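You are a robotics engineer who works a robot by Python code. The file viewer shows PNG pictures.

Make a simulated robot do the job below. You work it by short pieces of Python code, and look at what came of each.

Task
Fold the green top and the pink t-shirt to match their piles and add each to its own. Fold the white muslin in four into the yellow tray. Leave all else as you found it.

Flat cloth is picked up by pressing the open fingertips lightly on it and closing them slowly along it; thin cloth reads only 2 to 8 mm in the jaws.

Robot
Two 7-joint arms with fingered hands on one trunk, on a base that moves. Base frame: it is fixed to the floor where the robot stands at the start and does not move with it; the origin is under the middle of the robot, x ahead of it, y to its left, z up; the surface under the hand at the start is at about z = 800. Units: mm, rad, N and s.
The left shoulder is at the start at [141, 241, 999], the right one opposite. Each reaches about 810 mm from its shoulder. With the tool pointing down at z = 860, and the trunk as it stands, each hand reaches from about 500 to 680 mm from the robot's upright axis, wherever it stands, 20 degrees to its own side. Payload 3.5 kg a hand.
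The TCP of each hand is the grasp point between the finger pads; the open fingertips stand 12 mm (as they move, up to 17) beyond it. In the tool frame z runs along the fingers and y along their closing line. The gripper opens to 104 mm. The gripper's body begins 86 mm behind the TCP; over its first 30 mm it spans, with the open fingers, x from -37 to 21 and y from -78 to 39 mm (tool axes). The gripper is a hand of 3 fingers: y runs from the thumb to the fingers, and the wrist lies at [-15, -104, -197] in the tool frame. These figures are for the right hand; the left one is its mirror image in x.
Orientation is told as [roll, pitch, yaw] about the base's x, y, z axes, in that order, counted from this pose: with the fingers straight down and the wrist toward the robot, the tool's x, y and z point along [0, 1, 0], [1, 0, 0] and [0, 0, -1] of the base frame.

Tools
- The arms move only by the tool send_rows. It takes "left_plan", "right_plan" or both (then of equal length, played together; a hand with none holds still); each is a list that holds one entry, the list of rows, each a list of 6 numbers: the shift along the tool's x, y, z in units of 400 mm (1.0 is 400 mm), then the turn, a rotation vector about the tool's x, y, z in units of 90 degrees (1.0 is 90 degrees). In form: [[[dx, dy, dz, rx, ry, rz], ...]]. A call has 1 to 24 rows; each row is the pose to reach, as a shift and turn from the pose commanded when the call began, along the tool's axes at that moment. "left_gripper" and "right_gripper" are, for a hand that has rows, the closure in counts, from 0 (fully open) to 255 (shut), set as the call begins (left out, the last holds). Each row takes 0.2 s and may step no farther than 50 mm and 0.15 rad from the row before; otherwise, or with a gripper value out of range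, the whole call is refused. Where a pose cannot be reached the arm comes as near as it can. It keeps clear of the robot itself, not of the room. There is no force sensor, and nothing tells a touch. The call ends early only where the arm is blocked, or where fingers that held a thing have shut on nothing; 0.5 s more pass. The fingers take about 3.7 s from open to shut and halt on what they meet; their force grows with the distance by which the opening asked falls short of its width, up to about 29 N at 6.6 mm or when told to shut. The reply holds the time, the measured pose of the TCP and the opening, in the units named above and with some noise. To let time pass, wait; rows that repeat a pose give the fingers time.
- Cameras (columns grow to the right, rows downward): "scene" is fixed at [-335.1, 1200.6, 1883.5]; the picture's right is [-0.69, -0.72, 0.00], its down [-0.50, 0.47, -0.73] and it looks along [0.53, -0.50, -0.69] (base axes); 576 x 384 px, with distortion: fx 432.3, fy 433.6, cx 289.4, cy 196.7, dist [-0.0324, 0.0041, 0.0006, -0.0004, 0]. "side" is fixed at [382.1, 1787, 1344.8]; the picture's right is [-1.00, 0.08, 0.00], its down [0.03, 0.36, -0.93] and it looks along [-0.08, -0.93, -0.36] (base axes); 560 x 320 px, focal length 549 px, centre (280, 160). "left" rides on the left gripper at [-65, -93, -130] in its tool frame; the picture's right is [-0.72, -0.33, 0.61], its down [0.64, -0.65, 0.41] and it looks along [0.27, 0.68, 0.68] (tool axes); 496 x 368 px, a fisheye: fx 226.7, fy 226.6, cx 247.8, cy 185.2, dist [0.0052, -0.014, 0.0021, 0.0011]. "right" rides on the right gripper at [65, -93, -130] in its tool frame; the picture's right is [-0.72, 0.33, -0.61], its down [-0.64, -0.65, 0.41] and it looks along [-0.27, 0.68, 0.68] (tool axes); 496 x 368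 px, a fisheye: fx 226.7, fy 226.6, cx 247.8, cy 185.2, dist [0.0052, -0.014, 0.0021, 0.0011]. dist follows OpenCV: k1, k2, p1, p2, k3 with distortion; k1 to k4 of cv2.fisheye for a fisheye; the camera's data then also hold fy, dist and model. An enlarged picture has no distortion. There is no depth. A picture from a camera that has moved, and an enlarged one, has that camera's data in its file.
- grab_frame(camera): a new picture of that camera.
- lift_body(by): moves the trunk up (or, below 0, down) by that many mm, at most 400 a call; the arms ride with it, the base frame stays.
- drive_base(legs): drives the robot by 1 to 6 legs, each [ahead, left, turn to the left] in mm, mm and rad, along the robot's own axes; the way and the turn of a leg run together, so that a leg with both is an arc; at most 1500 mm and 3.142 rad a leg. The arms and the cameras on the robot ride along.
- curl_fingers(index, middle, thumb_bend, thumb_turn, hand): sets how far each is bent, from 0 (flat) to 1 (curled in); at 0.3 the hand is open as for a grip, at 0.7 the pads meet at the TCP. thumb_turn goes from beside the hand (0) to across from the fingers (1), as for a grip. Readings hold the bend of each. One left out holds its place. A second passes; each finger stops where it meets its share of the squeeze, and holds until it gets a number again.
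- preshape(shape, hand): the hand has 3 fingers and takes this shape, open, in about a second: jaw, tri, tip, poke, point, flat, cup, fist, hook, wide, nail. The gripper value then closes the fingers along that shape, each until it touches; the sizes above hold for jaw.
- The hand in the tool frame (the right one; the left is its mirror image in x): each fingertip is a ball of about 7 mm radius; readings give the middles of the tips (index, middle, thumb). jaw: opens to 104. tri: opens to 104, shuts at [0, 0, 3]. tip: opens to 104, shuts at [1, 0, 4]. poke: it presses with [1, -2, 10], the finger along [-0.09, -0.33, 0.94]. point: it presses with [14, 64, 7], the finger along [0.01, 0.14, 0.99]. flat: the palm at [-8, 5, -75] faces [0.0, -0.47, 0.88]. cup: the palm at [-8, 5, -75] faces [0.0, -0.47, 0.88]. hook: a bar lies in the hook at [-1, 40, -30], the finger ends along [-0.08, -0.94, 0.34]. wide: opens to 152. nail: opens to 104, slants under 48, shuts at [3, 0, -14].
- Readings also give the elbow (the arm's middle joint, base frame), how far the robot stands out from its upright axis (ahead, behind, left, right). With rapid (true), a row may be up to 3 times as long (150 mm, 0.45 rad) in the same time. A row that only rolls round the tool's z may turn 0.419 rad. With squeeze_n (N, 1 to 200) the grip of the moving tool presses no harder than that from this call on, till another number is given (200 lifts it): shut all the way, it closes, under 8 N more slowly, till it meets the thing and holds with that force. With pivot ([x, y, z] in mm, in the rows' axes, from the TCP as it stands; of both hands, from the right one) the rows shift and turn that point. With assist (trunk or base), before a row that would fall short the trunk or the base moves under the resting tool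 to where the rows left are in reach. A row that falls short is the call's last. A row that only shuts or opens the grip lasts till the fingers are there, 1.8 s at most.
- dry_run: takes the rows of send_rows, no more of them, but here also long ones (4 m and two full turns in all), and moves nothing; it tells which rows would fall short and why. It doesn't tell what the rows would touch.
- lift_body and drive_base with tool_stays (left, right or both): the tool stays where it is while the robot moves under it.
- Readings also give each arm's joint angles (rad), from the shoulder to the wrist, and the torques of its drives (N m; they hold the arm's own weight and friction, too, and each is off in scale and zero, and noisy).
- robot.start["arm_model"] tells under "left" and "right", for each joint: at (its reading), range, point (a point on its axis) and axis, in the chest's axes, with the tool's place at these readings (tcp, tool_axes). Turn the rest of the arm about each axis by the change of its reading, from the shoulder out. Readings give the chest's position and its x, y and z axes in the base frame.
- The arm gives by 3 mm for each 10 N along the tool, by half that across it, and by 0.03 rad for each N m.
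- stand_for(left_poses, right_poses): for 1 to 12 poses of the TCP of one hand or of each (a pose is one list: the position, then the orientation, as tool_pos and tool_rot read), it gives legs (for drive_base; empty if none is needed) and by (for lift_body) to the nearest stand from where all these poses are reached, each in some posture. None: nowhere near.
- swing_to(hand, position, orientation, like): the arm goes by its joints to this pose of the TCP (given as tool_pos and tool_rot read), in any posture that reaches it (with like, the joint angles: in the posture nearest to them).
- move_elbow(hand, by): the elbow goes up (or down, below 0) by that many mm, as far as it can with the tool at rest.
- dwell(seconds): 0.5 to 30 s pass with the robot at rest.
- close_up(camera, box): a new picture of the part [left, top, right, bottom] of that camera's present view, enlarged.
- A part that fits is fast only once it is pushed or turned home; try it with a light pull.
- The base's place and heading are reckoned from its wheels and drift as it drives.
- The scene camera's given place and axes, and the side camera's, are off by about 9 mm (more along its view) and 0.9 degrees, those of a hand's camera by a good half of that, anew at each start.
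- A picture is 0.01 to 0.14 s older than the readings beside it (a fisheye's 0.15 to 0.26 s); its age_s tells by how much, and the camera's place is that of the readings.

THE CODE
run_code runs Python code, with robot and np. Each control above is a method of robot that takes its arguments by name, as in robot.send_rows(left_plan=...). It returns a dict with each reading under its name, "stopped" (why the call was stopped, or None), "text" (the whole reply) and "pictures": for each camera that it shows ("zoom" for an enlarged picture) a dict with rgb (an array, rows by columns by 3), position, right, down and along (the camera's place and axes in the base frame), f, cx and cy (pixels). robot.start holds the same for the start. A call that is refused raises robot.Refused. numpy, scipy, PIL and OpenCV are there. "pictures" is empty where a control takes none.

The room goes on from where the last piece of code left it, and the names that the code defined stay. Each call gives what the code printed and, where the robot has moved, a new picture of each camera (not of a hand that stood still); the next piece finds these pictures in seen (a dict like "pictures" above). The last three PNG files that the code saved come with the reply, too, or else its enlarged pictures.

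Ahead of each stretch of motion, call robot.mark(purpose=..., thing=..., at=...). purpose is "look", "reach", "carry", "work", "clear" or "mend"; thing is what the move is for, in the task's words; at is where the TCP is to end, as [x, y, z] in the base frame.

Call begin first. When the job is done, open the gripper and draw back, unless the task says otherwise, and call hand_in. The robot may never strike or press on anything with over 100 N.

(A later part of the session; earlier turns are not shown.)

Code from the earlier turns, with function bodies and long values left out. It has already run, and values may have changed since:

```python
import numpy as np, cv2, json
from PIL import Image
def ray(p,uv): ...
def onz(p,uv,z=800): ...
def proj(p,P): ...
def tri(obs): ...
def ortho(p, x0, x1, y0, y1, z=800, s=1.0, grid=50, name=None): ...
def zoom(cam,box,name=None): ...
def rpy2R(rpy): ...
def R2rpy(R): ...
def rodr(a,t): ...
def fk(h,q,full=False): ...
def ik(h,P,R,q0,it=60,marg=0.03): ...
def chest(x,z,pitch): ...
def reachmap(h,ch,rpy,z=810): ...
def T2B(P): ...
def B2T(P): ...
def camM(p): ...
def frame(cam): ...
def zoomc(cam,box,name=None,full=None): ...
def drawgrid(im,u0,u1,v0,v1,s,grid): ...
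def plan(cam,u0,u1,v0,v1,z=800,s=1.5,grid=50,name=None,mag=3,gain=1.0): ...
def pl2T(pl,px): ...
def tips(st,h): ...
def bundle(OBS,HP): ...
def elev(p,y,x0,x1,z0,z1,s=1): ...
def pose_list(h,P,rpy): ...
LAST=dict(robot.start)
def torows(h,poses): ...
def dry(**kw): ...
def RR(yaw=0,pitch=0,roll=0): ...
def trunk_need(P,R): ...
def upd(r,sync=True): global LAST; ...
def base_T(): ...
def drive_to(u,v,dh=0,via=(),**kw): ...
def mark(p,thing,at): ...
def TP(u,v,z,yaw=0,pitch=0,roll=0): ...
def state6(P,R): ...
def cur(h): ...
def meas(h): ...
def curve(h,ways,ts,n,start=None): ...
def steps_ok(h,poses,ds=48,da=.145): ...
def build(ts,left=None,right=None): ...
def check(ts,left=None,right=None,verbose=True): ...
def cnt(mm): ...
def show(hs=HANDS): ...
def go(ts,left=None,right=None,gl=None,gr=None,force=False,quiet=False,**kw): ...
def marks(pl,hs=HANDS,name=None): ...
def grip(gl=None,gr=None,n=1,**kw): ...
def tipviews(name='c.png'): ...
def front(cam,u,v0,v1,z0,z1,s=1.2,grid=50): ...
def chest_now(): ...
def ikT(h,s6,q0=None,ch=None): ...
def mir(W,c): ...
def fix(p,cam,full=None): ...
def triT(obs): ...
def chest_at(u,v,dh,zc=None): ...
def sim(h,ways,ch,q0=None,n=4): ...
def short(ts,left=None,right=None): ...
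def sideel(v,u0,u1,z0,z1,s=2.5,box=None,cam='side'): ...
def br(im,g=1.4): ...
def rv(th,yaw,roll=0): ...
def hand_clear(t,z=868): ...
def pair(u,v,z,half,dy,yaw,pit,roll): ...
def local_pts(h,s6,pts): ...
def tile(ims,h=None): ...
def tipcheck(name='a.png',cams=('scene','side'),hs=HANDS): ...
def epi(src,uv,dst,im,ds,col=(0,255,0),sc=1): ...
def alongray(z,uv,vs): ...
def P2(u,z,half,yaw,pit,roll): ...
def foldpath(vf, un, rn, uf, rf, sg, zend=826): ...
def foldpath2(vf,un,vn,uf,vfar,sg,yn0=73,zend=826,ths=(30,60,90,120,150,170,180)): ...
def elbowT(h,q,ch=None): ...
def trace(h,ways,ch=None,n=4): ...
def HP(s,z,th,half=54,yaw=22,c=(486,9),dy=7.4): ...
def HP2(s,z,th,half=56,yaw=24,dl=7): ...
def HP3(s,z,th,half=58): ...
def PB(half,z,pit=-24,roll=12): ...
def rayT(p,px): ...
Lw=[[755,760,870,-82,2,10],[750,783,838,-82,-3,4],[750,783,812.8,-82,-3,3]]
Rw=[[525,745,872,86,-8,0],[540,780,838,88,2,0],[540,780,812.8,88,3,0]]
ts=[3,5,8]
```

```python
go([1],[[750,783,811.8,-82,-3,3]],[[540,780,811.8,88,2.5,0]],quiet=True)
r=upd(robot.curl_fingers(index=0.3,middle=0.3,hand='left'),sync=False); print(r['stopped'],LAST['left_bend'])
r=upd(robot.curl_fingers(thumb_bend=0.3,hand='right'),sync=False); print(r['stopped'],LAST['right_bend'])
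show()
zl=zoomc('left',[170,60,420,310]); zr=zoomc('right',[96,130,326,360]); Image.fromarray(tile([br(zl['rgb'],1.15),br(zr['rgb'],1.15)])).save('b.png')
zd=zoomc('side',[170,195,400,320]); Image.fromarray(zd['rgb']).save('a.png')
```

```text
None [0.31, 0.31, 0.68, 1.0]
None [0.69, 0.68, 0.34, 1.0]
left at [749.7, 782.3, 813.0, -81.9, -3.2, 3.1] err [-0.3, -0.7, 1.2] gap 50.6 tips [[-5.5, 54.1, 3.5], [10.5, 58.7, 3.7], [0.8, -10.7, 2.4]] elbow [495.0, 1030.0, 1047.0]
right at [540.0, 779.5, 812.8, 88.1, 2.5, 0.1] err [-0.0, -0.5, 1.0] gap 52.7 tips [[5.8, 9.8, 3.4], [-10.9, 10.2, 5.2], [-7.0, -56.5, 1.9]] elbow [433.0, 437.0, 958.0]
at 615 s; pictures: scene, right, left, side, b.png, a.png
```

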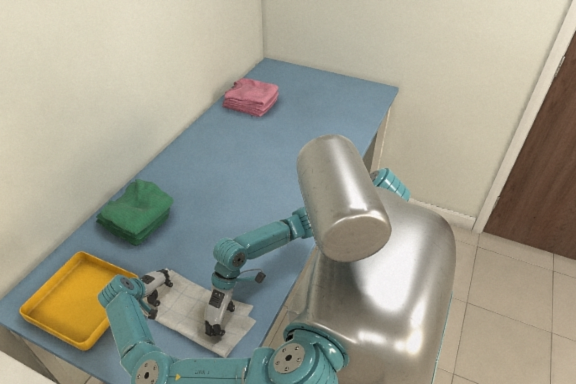

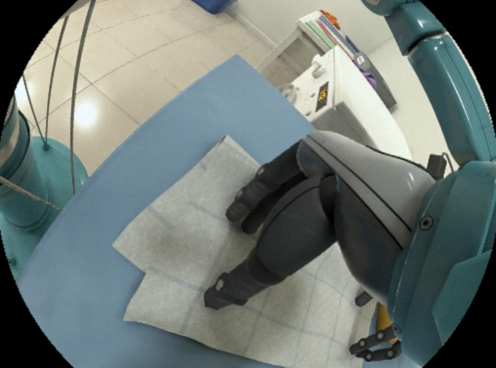

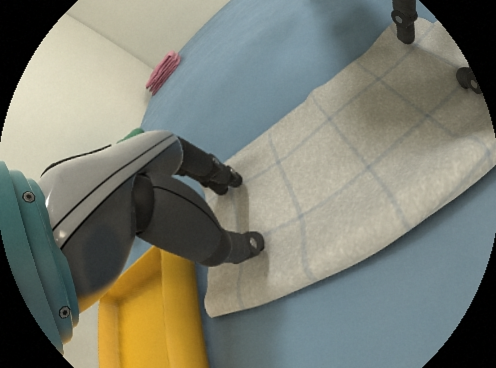

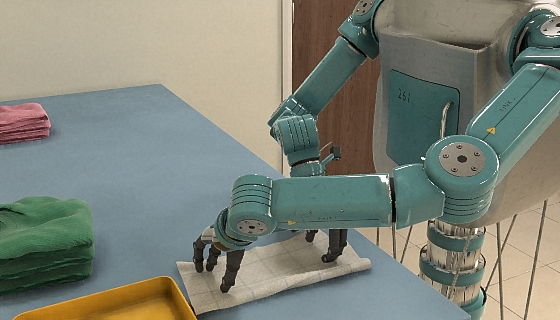

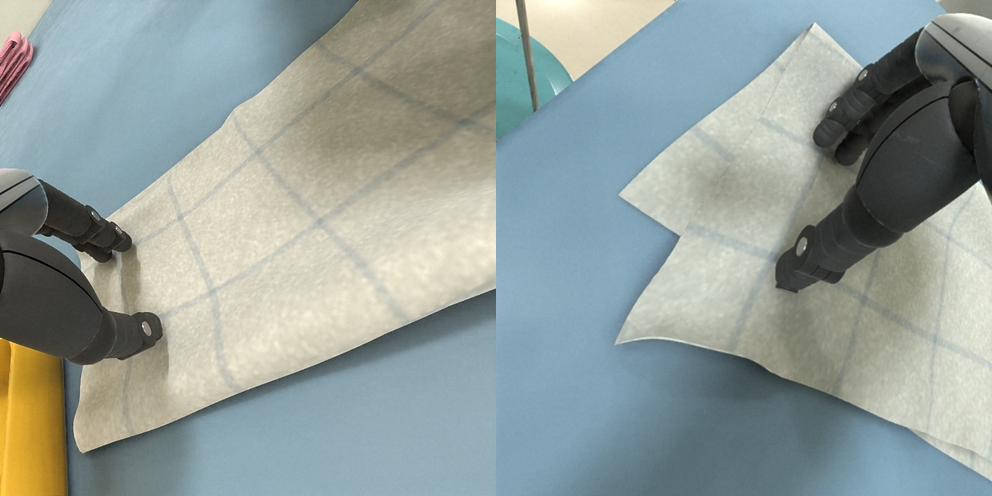

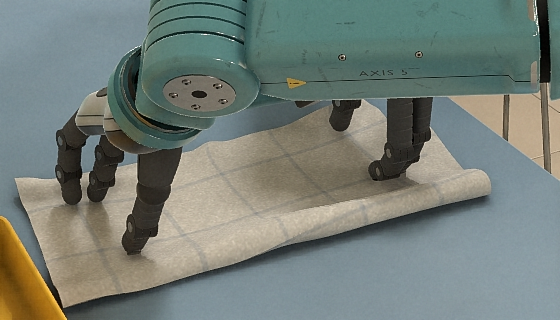

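```python
mark('clear','white muslin',[745,780,880])
go([2,4],[[750,783,840,-82,-3,3],[745,790,882,-80,-6,8]],[[540,780,840,88,2,0],[530,735,880,84,-10,0]],quiet=True)
show()
p1=plan('left',440,840,640,900,z=803,s=2.0,mag=1,grid=20,gain=1.0)
p2=plan('right',440,840,640,900,z=803,s=2.0,mag=1,grid=20,gain=1.0)
p3=plan('side',440,840,640,900,z=803,s=2.0,mag=3,gain=1.0,grid=20)
Image.fromarray(tile([p1['im'],p2['im'],p3['im']])).save('a.png')
zd=zoomc('side',[170,195,400,320]); zs=zoomc('scene',[120,255,270,365]); Image.fromarray(tile([zd['rgb'],zs['rgb']])).save('b.png')
```

```text
left at [744.7, 789.5, 882.0, -79.9, -6.1, 7.9] err [-0.3, -0.5, 0.0] gap 50.4 tips [[-5.5, 54.1, 3.5], [10.5, 58.7, 3.7], [0.8, -10.7, 2.4]] elbow [488.0, 1079.0, 1069.0]
right at [529.8, 734.4, 880.4, 84.1, -10.0, -0.2] err [-0.2, -0.6, 0.4] gap 55.9 tips [[6.3, 12.1, 3.9], [-10.9, 10.2, 5.2], [-7.0, -58.4, 0.7]] elbow [404.0, 366.0, 960.0]
at 616 s; pictures: scene, right, left, side, a.png, b.png
```

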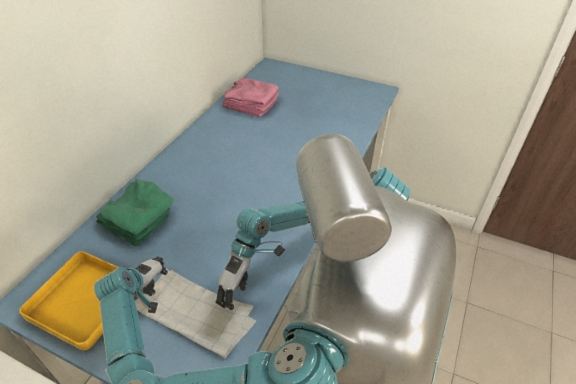

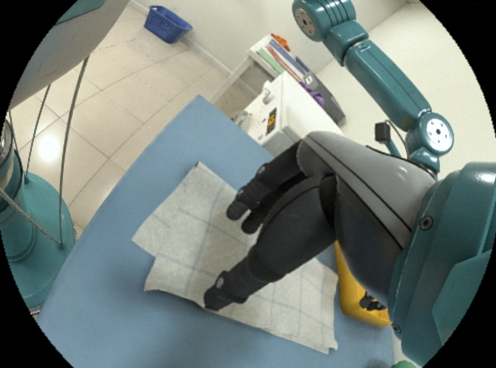

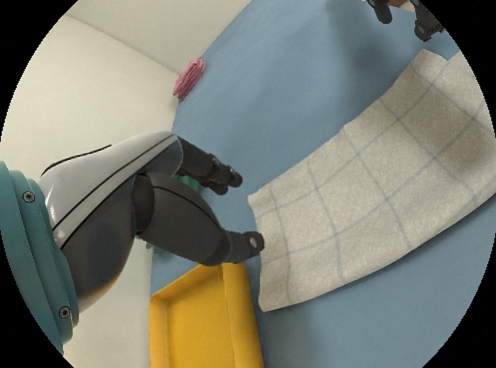

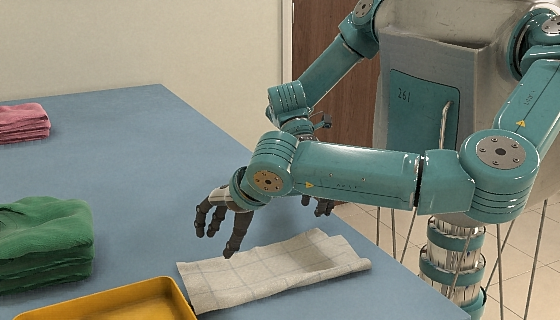

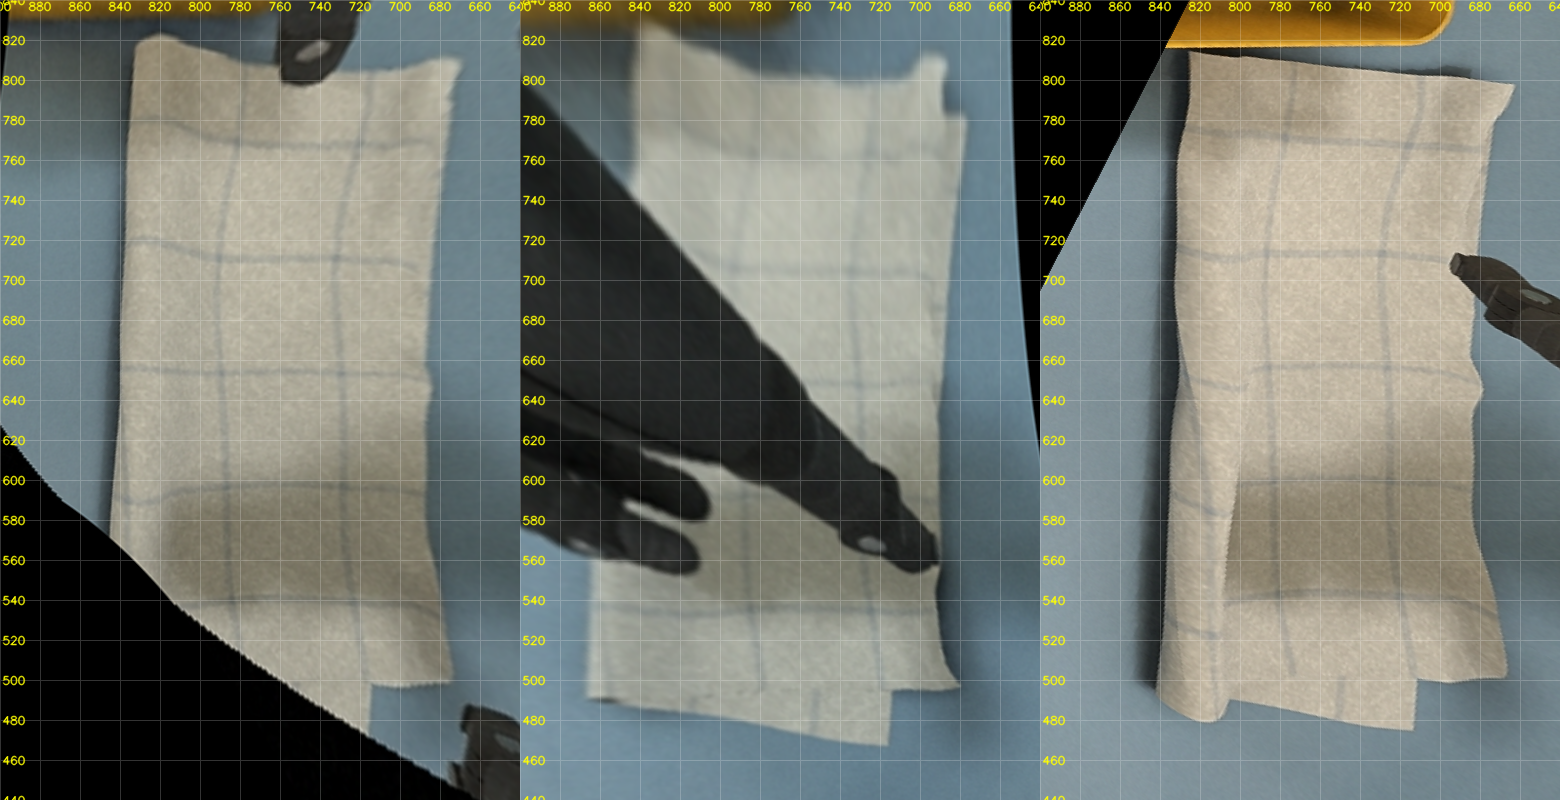

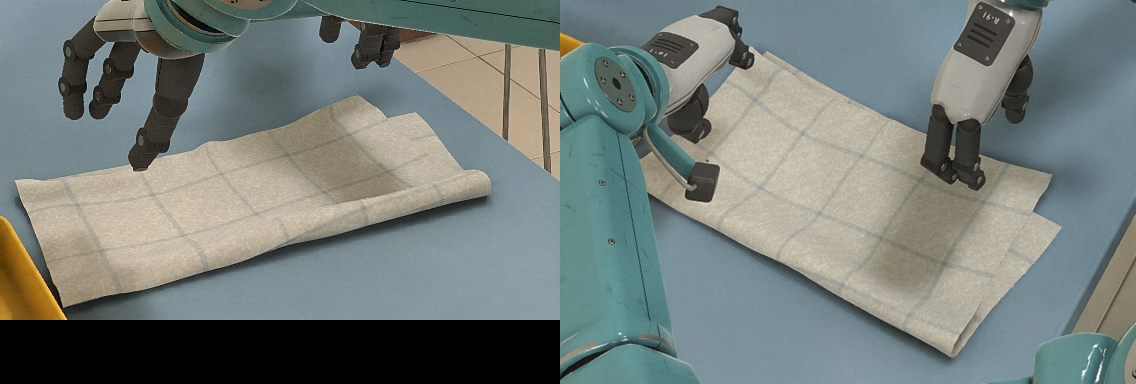

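```python
mark('work','white muslin',[502,691,812])
r=upd(robot.curl_fingers(index=0.42,middle=0.42,thumb_bend=0.69,hand='right'),sync=False)
Rw=[[502,692,845,110,-1.2,-8]]
if check([5],None,Rw):
    go([5],None,Rw); print(LAST['right_bend'])
    p2=plan('right',440,560,650,800,z=802,s=5,mag=3,grid=10,gain=1.1)
    im=p2['im'].copy(); tp=np.array(tips(LAST,'right')) if False else np.array(LAST['right_fingertips'])
    pts=local_pts('right',[502,692,812,110,-1.2,-8],tp); print(pts)
    for p in pts: cv2.circle(im,(int((800-p[1])*5),int((560-p[0])*5)),8,(255,0,0),2)
    Image.fromarray(im).save('a.png')
```

```text
rows 5 OK
right at [502.2, 691.4, 845.2, 109.8, -1.5, -8.1] err [0.2, -0.6, 0.2] gap 38.0 tips [[6.1, 43.0, 4.7], [-11.0, 42.4, 3.5], [-0.3, -8.6, 2.8]] elbow [406.0, 340.0, 977.0]
[0.42, 0.42, 0.69, 1.0]
[[482.2 730.7 807.4]
 [498.2 735.8 811. ]
 [505.6 684.2 809.1]]
at 619 s; pictures: scene, right, side, a.png
```

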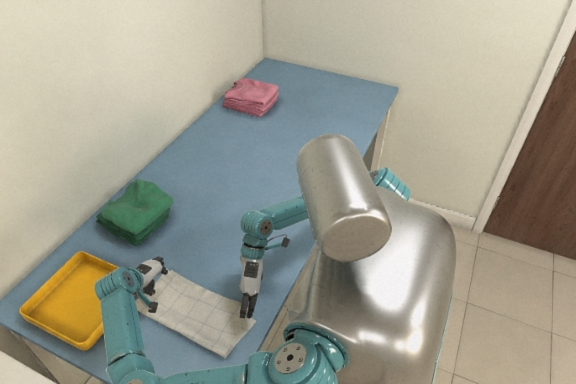

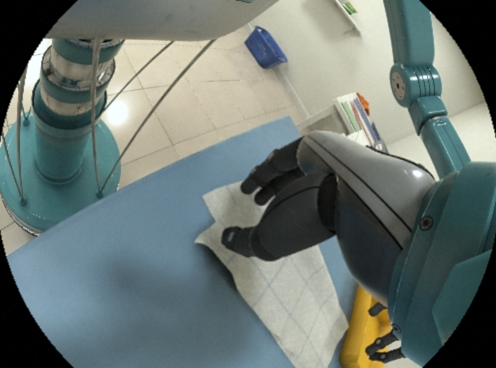

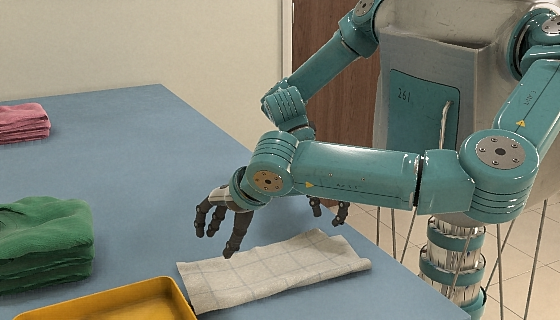

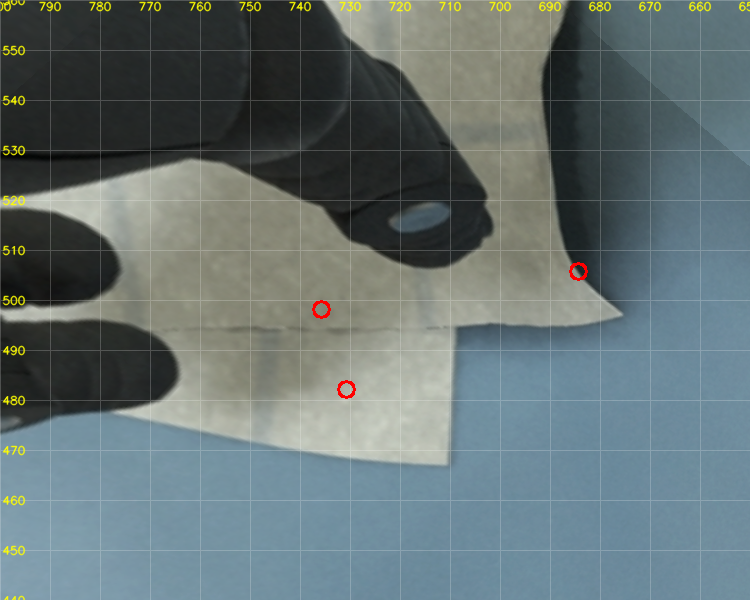

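```python
go([3],None,[[499.5,694,810.3,110,-1.4,-8]])
r=upd(robot.curl_fingers(index=0.66,middle=0.66,hand='right'),sync=False); print(r['stopped'],LAST['right_bend']); show(['right'])
zr=zoomc('right',[130,130,310,310]); zd=zoomc('side',[170,195,400,320])
Image.fromarray(tile([br(zr['rgb'],1.15),zd['rgb']])).save('b.png')
p3=plan('side',440,840,640,900,z=803,s=2.0,mag=3,gain=1.0,grid=20,name='a.png')
```

```text
right at [499.4, 693.6, 812.8, 109.7, -1.4, -8.1] err [-0.1, -0.4, 2.5] gap 37.7 tips [[6.1, 43.0, 4.7], [-11.0, 42.4, 3.5], [-0.3, -8.6, 2.8]] elbow [394.0, 341.0, 967.0]
None [0.55, 0.66, 0.65, 1.0]
right at [498.6, 695.2, 812.8, 109.7, -1.9, -8.0] err [-0.9, 1.2, 2.5] gap 23.2 tips [[5.7, 26.7, 3.3], [-10.5, 12.2, 4.2], [-0.8, -10.4, 1.9]] elbow [393.0, 342.0, 967.0]
at 621 s; pictures: scene, right, side, b.png, a.png
```

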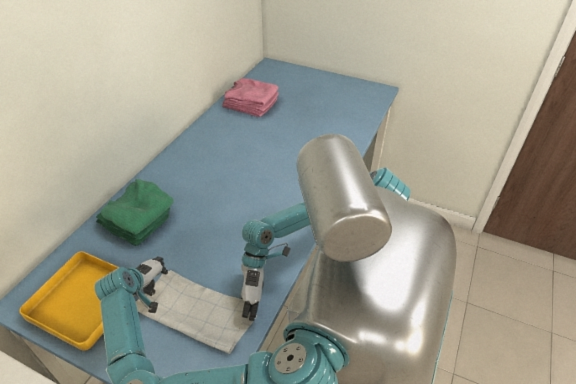

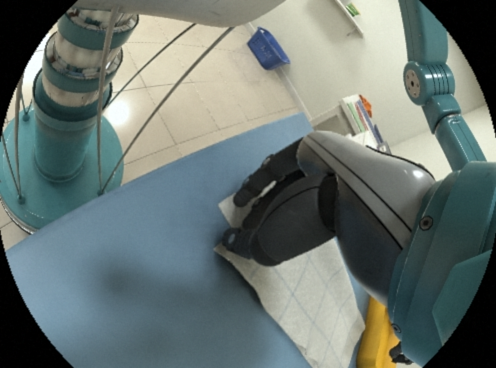

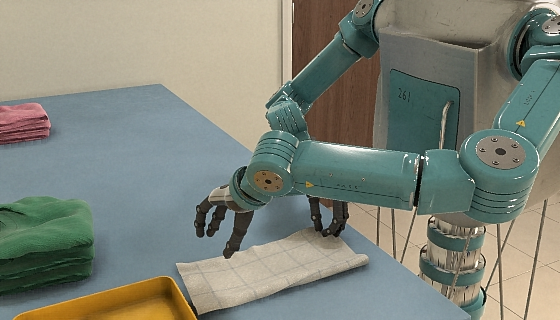

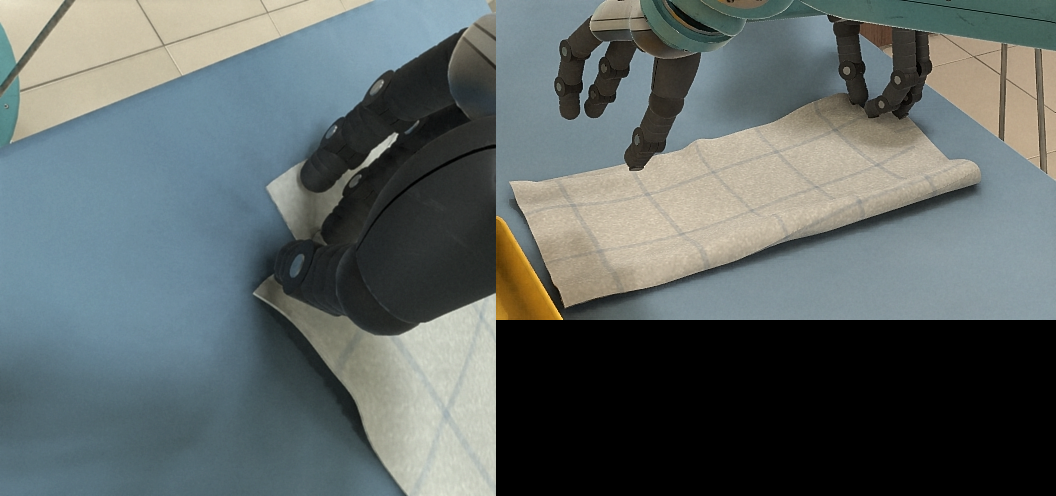

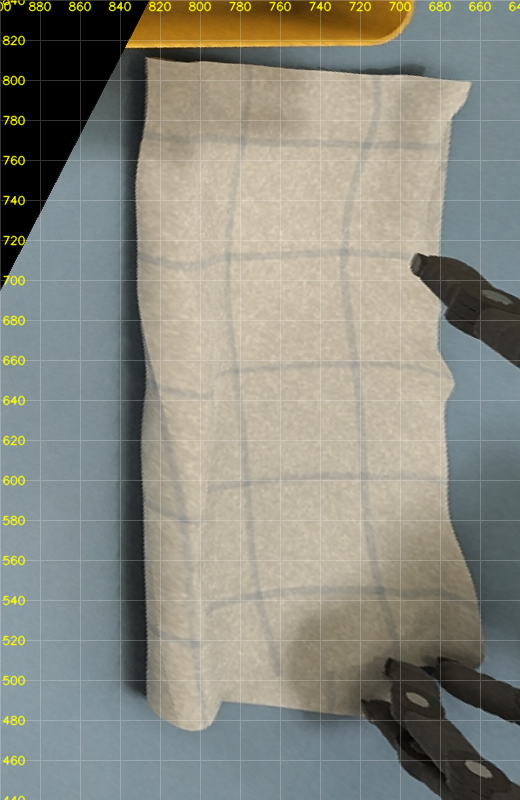

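```python
mark('mend','white muslin',[505,674,813])
go([2],None,[[500,690,836,106,-2,-6]],quiet=True)
go([3],None,[[505,672,848,92,-3,0]],gr=24)
p2=plan('right',440,560,630,780,z=802,s=5,mag=3,grid=10,gain=1.1)
p3=plan('side',440,560,630,780,z=802,s=5,mag=5,gain=1.0,grid=10)
Image.fromarray(tile([p2['im'],p3['im']])).save('a.png')
```

```text
right at [505.1, 671.4, 847.8, 92.0, -3.1, 0.1] err [0.1, -0.6, -0.2] gap 20.7 tips [[5.8, 18.6, 3.6], [-10.7, 18.7, 4.2], [0.6, -20.6, 4.1]] elbow [387.0, 322.0, 976.0]
at 623 s; pictures: scene, right, side, a.png
```

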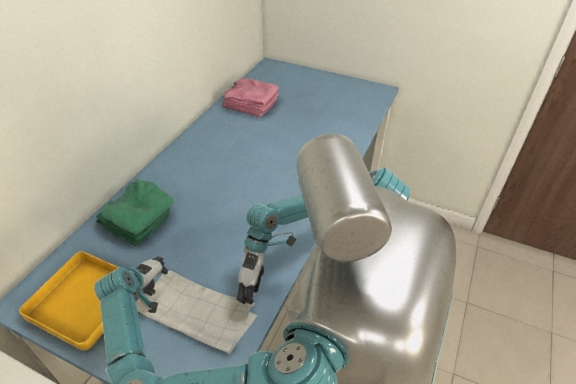

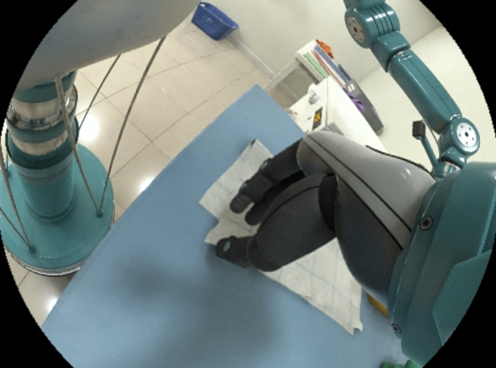

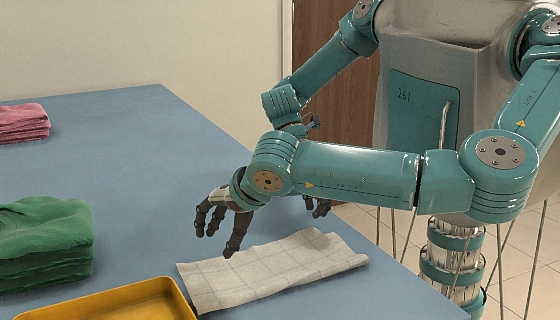

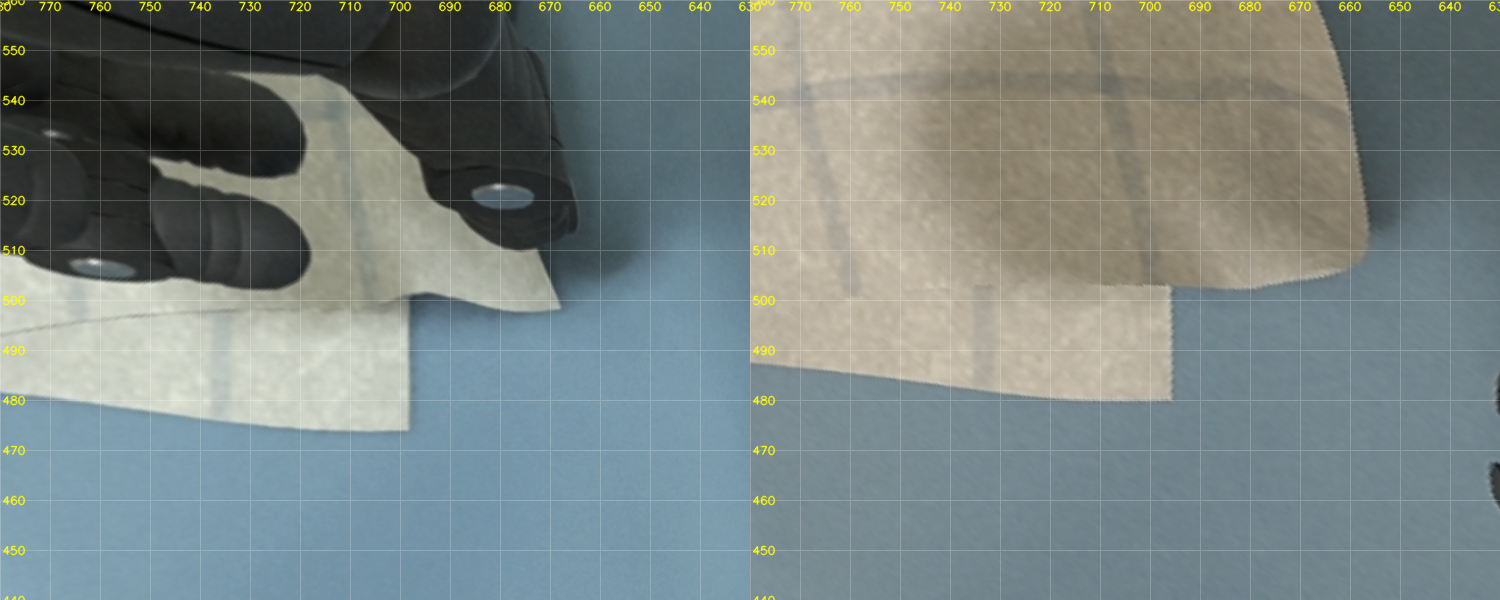

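```python
go([3],None,[[510,671,811.2,92,-1,0]],quiet=True)
go([6],None,[[510,673,811.0,92,-1.5,0]],gr=0)
zr=zoomc('right',[146,150,306,310]); Image.fromarray(br(zr['rgb'],1.2)).save('b.png')
```

```text
right at [510.6, 672.1, 812.9, 92.0, -1.6, -0.2] err [0.6, -0.9, 1.9] gap 0.0 tips [[6.7, -0.5, 3.0], [-11.9, -0.3, 3.9], [-1.0, 1.0, 2.2]] elbow [382.0, 328.0, 968.0]
at 627 s; pictures: scene, right, side, b.png
```

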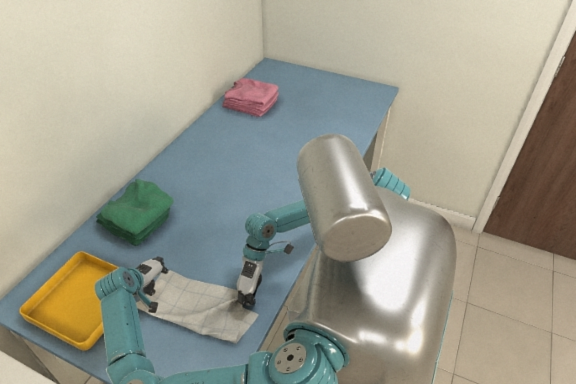

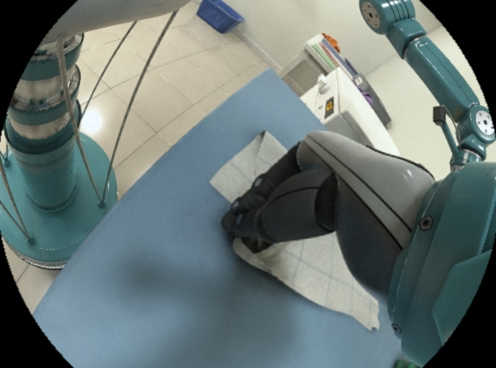

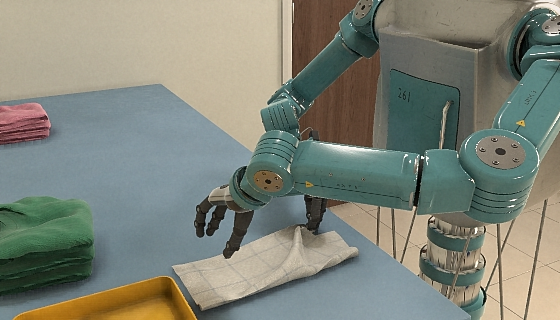

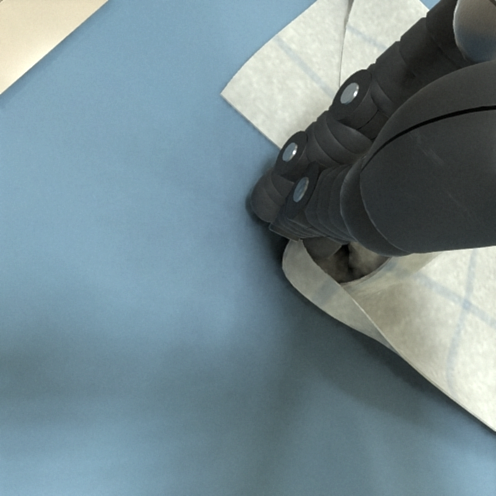

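```python
zd=zoomc('side',[250,200,380,290]); zs=zoomc('scene',[180,270,280,350]); zl=zoomc('left',[330,20,496,200])
Image.fromarray(tile([zd['rgb'],zs['rgb']])).save('a.png'); Image.fromarray(br(zl['rgb'],1.15)).save('b.png')
p3=plan('scene',440,840,620,900,z=803,s=2.0,mag=3,gain=1.0,grid=20); p2=plan('right',440,840,620,900,z=803,s=2.0,mag=1,gain=1.0,grid=20)
Image.fromarray(tile([p3['im'],p2['im']])).save('c.png')
```

```text
at 627 s; pictures: a.png, b.png, c.png
```

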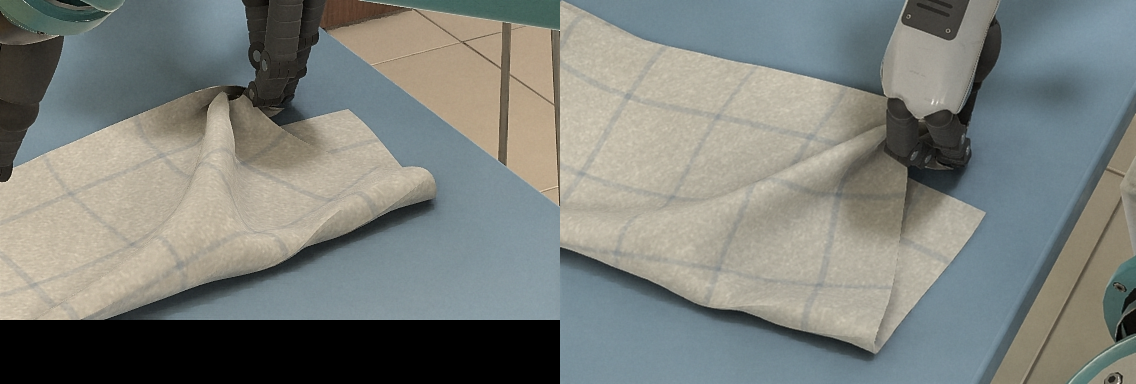

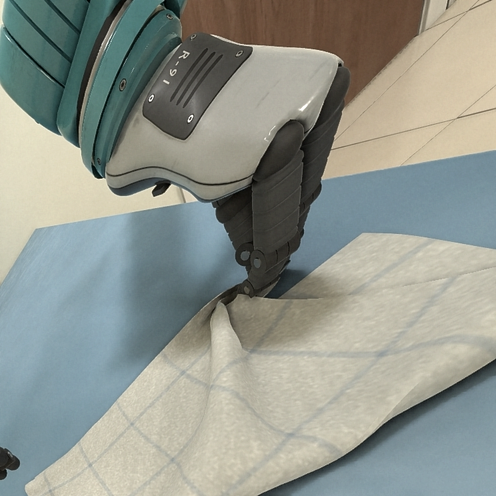

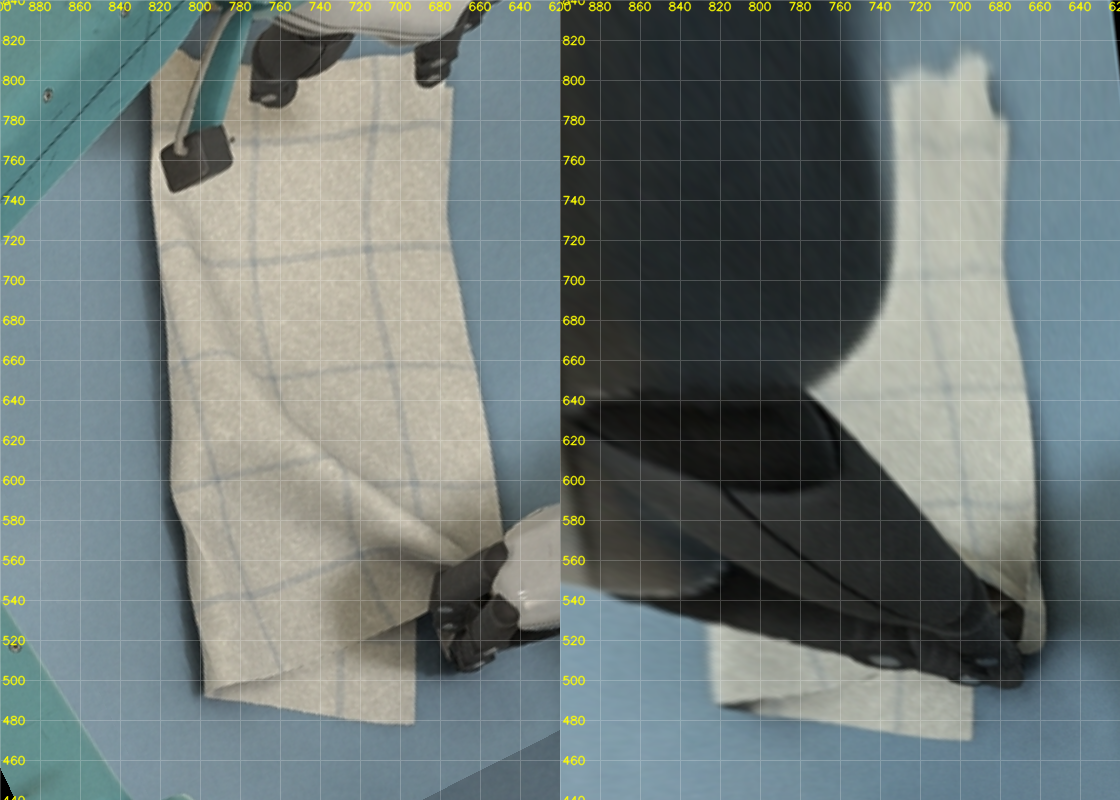

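```python
mark('work','white muslin',[488,751,818])
Rw=[[515,700,860,92,-6,0],[530,770,925,90,-10,0],[538,850,925,88,-8,0]]
ts=[3,7,11]
if check(ts,None,Rw):
    go(ts,None,Rw)
    zd=zoomc('side',[170,170,400,320]); zs=zoomc('scene',[120,255,280,365]); zr=zoomc('right',[126,150,306,330])
    Image.fromarray(tile([zd['rgb'],zs['rgb']])).save('a.png'); Image.fromarray(br(zr['rgb'],1.15)).save('b.png')
    p3=plan('scene',440,840,620,920,z=803,s=2.0,mag=3,gain=1.0,grid=20,name='c.png')
```

```text
rows 11 OK
right at [538.4, 849.1, 924.7, 87.8, -7.9, 0.2] err [0.4, -0.9, -0.3] gap 0.0 tips [[6.7, -0.5, 3.0], [-11.9, -0.3, 3.9], [-0.8, 2.1, 2.1]] elbow [467.0, 477.0, 989.0]
at 630 s; pictures: scene, right, side, a.png, b.png, c.png
```

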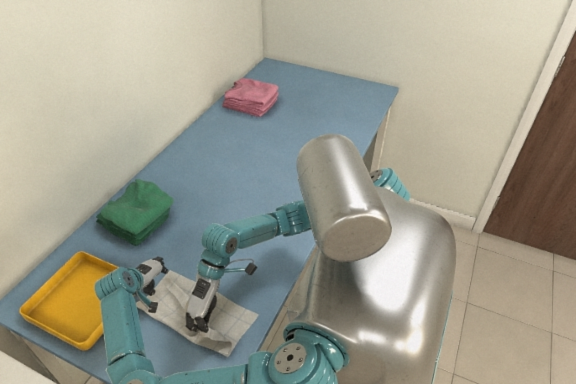

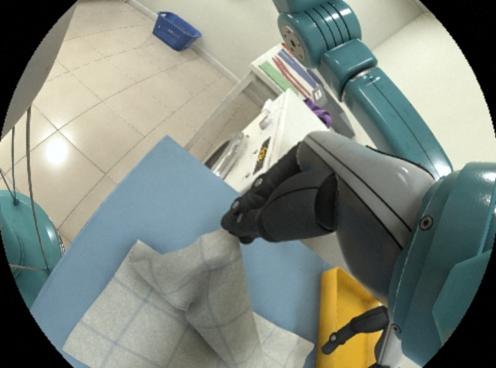

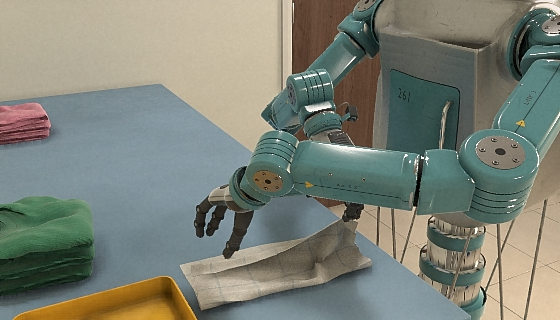

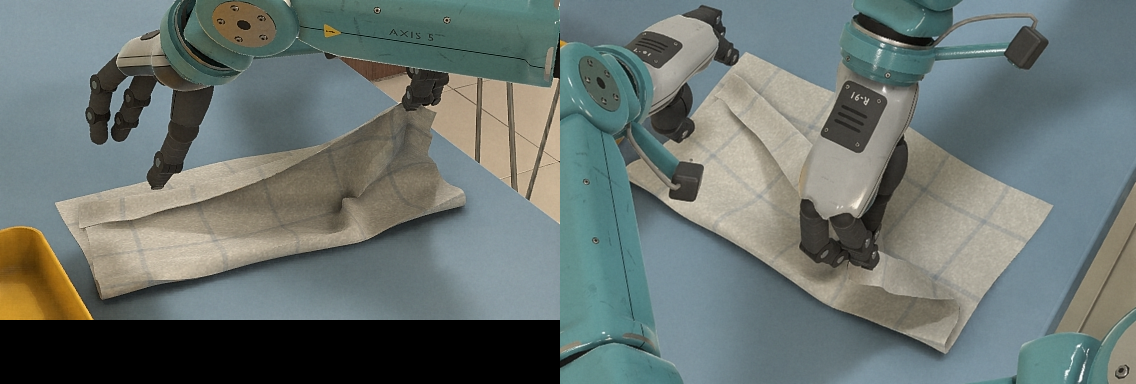

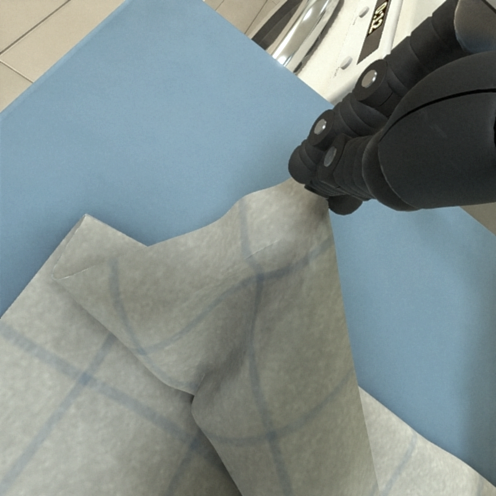

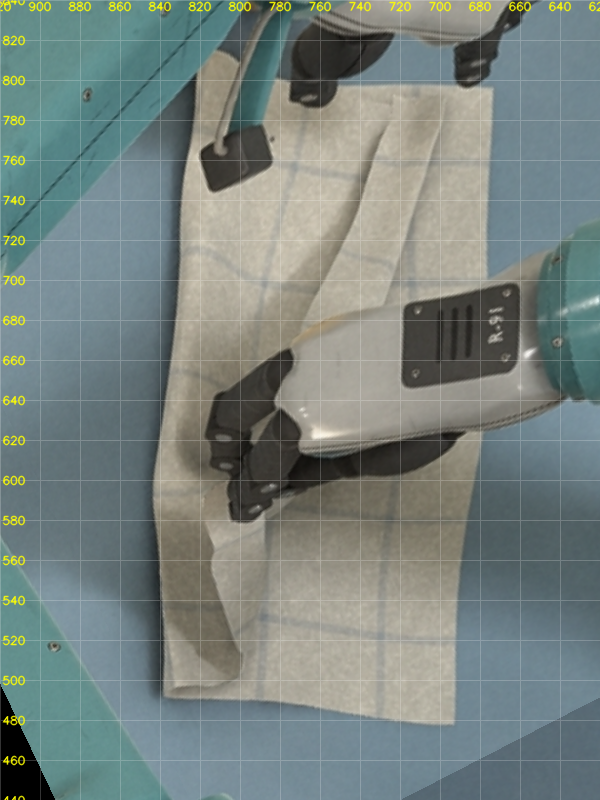

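```python
Rw=[[518,785,915,88,-16,0],[494,730,862,86,-28,0],[481,704,824,84,-36,0]]
ts=[3,6,9]
if check(ts,None,Rw):
    go(ts,None,Rw)
    zd=zoomc('side',[170,190,400,320]); zs=zoomc('scene',[120,255,280,365]); zr=zoomc('right',[146,150,306,310])
    Image.fromarray(tile([zd['rgb'],zs['rgb']])).save('a.png'); Image.fromarray(br(zr['rgb'],1.15)).save('b.png')
    p3=plan('scene',440,840,620,900,z=803,s=2.0,mag=3,gain=1.0,grid=20); p1=plan('left',440,840,620,900,z=803,s=2.0,mag=1,grid=20,gain=1.0)
    Image.fromarray(tile([p3['im'],p1['im']])).save('c.png')
```

```text
rows 9 OK
right at [480.7, 703.7, 823.7, 83.8, -35.8, -0.1] err [-0.3, -0.3, -0.3] gap 0.0 tips [[6.7, -0.5, 3.0], [-12.4, -0.3, 5.1], [-0.8, 2.1, 2.1]] elbow [284.0, 299.0, 947.0]
at 633 s; pictures: scene, right, side, a.png, b.png, c.png
```

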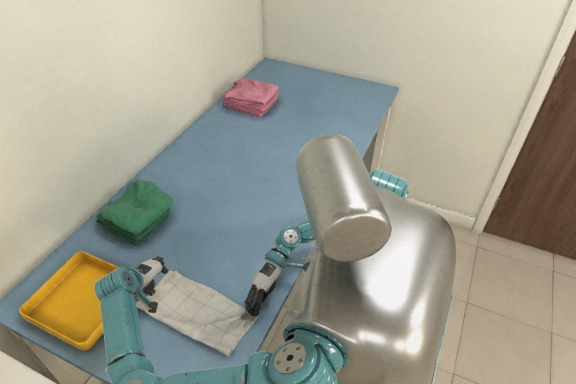

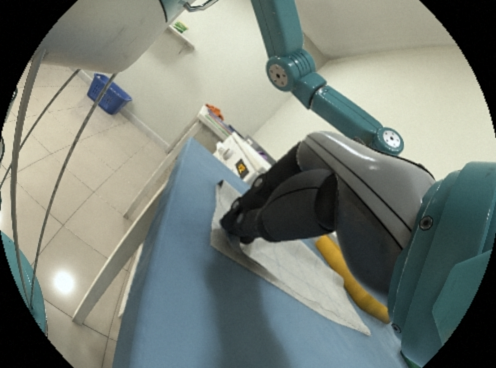

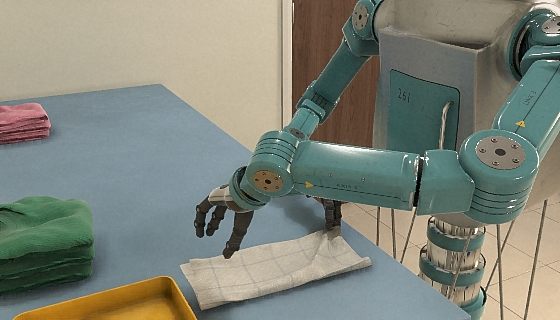

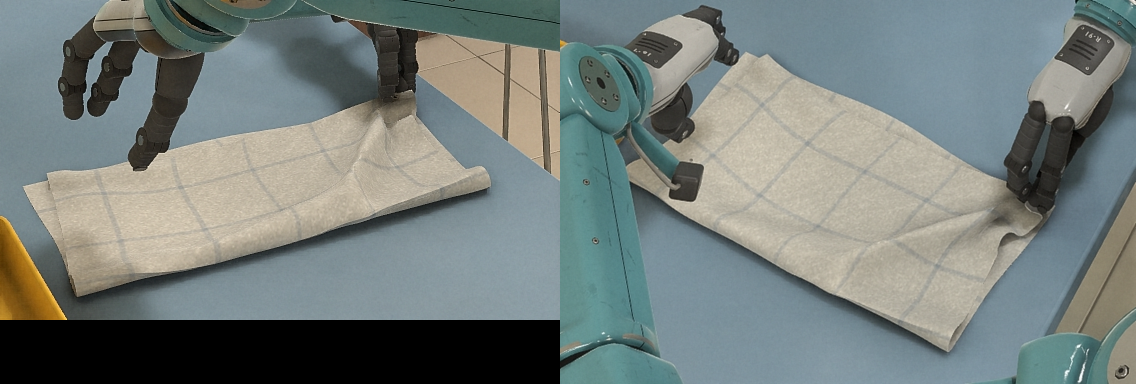

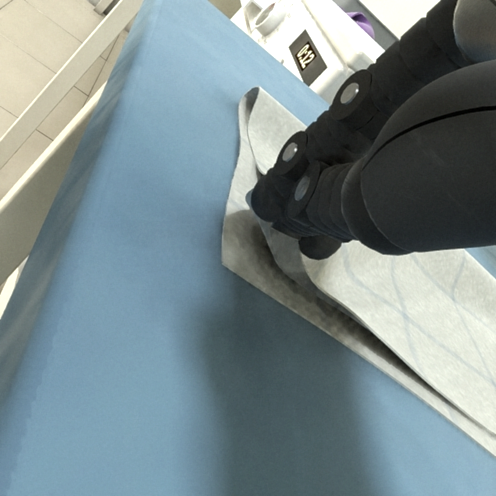

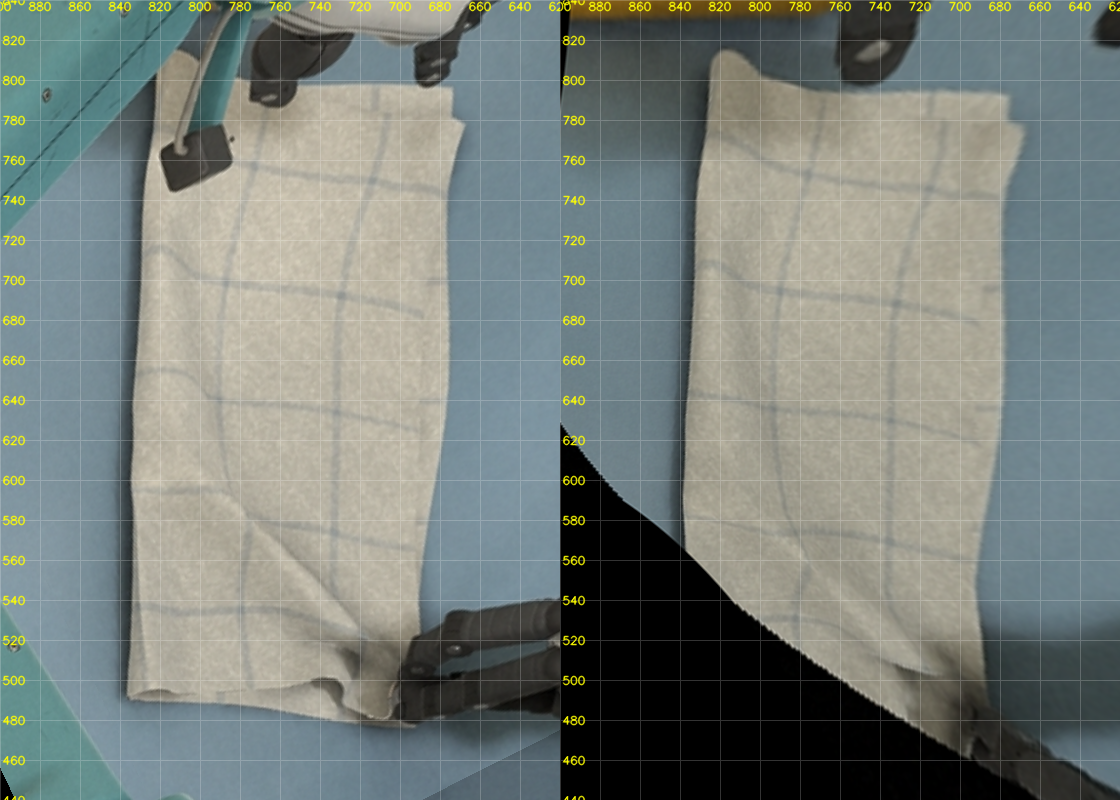

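```python
go([2],None,[[488,707,822,84,-36,0]],quiet=True)
mark('clear','white muslin',[500,670,880])
go([2],None,[[488,705,828,84,-36,0]],gr=24,quiet=True)
go([2,5],None,[[488,690,845,84,-32,0],[520,660,885,70,-22,0]],gr=34)
zd=zoomc('side',[170,190,400,320]); zs=zoomc('scene',[120,255,280,365])
Image.fromarray(tile([zd['rgb'],zs['rgb']])).save('a.png')
p3=plan('scene',440,840,620,900,z=803,s=2.0,mag=3,gain=1.0,grid=20); p1=plan('left',440,840,620,900,z=803,s=2.0,mag=1,grid=20,gain=1.0); p2=plan('right',440,840,620,900,z=803,s=2.0,mag=1,grid=20,gain=1.0)
Image.fromarray(tile([p3['im'],p1['im'],p2['im']])).save('c.png')
```

```text
right at [520.5, 659.3, 885.5, 69.7, -22.1, 0.0] err [0.5, -0.7, 0.5] gap 33.6 tips [[6.0, 23.5, 3.8], [-10.9, 24.2, 3.6], [0.0, -24.8, 2.8]] elbow [311.0, 273.0, 977.0]
at 636 s; pictures: scene, right, side, a.png, c.png
```

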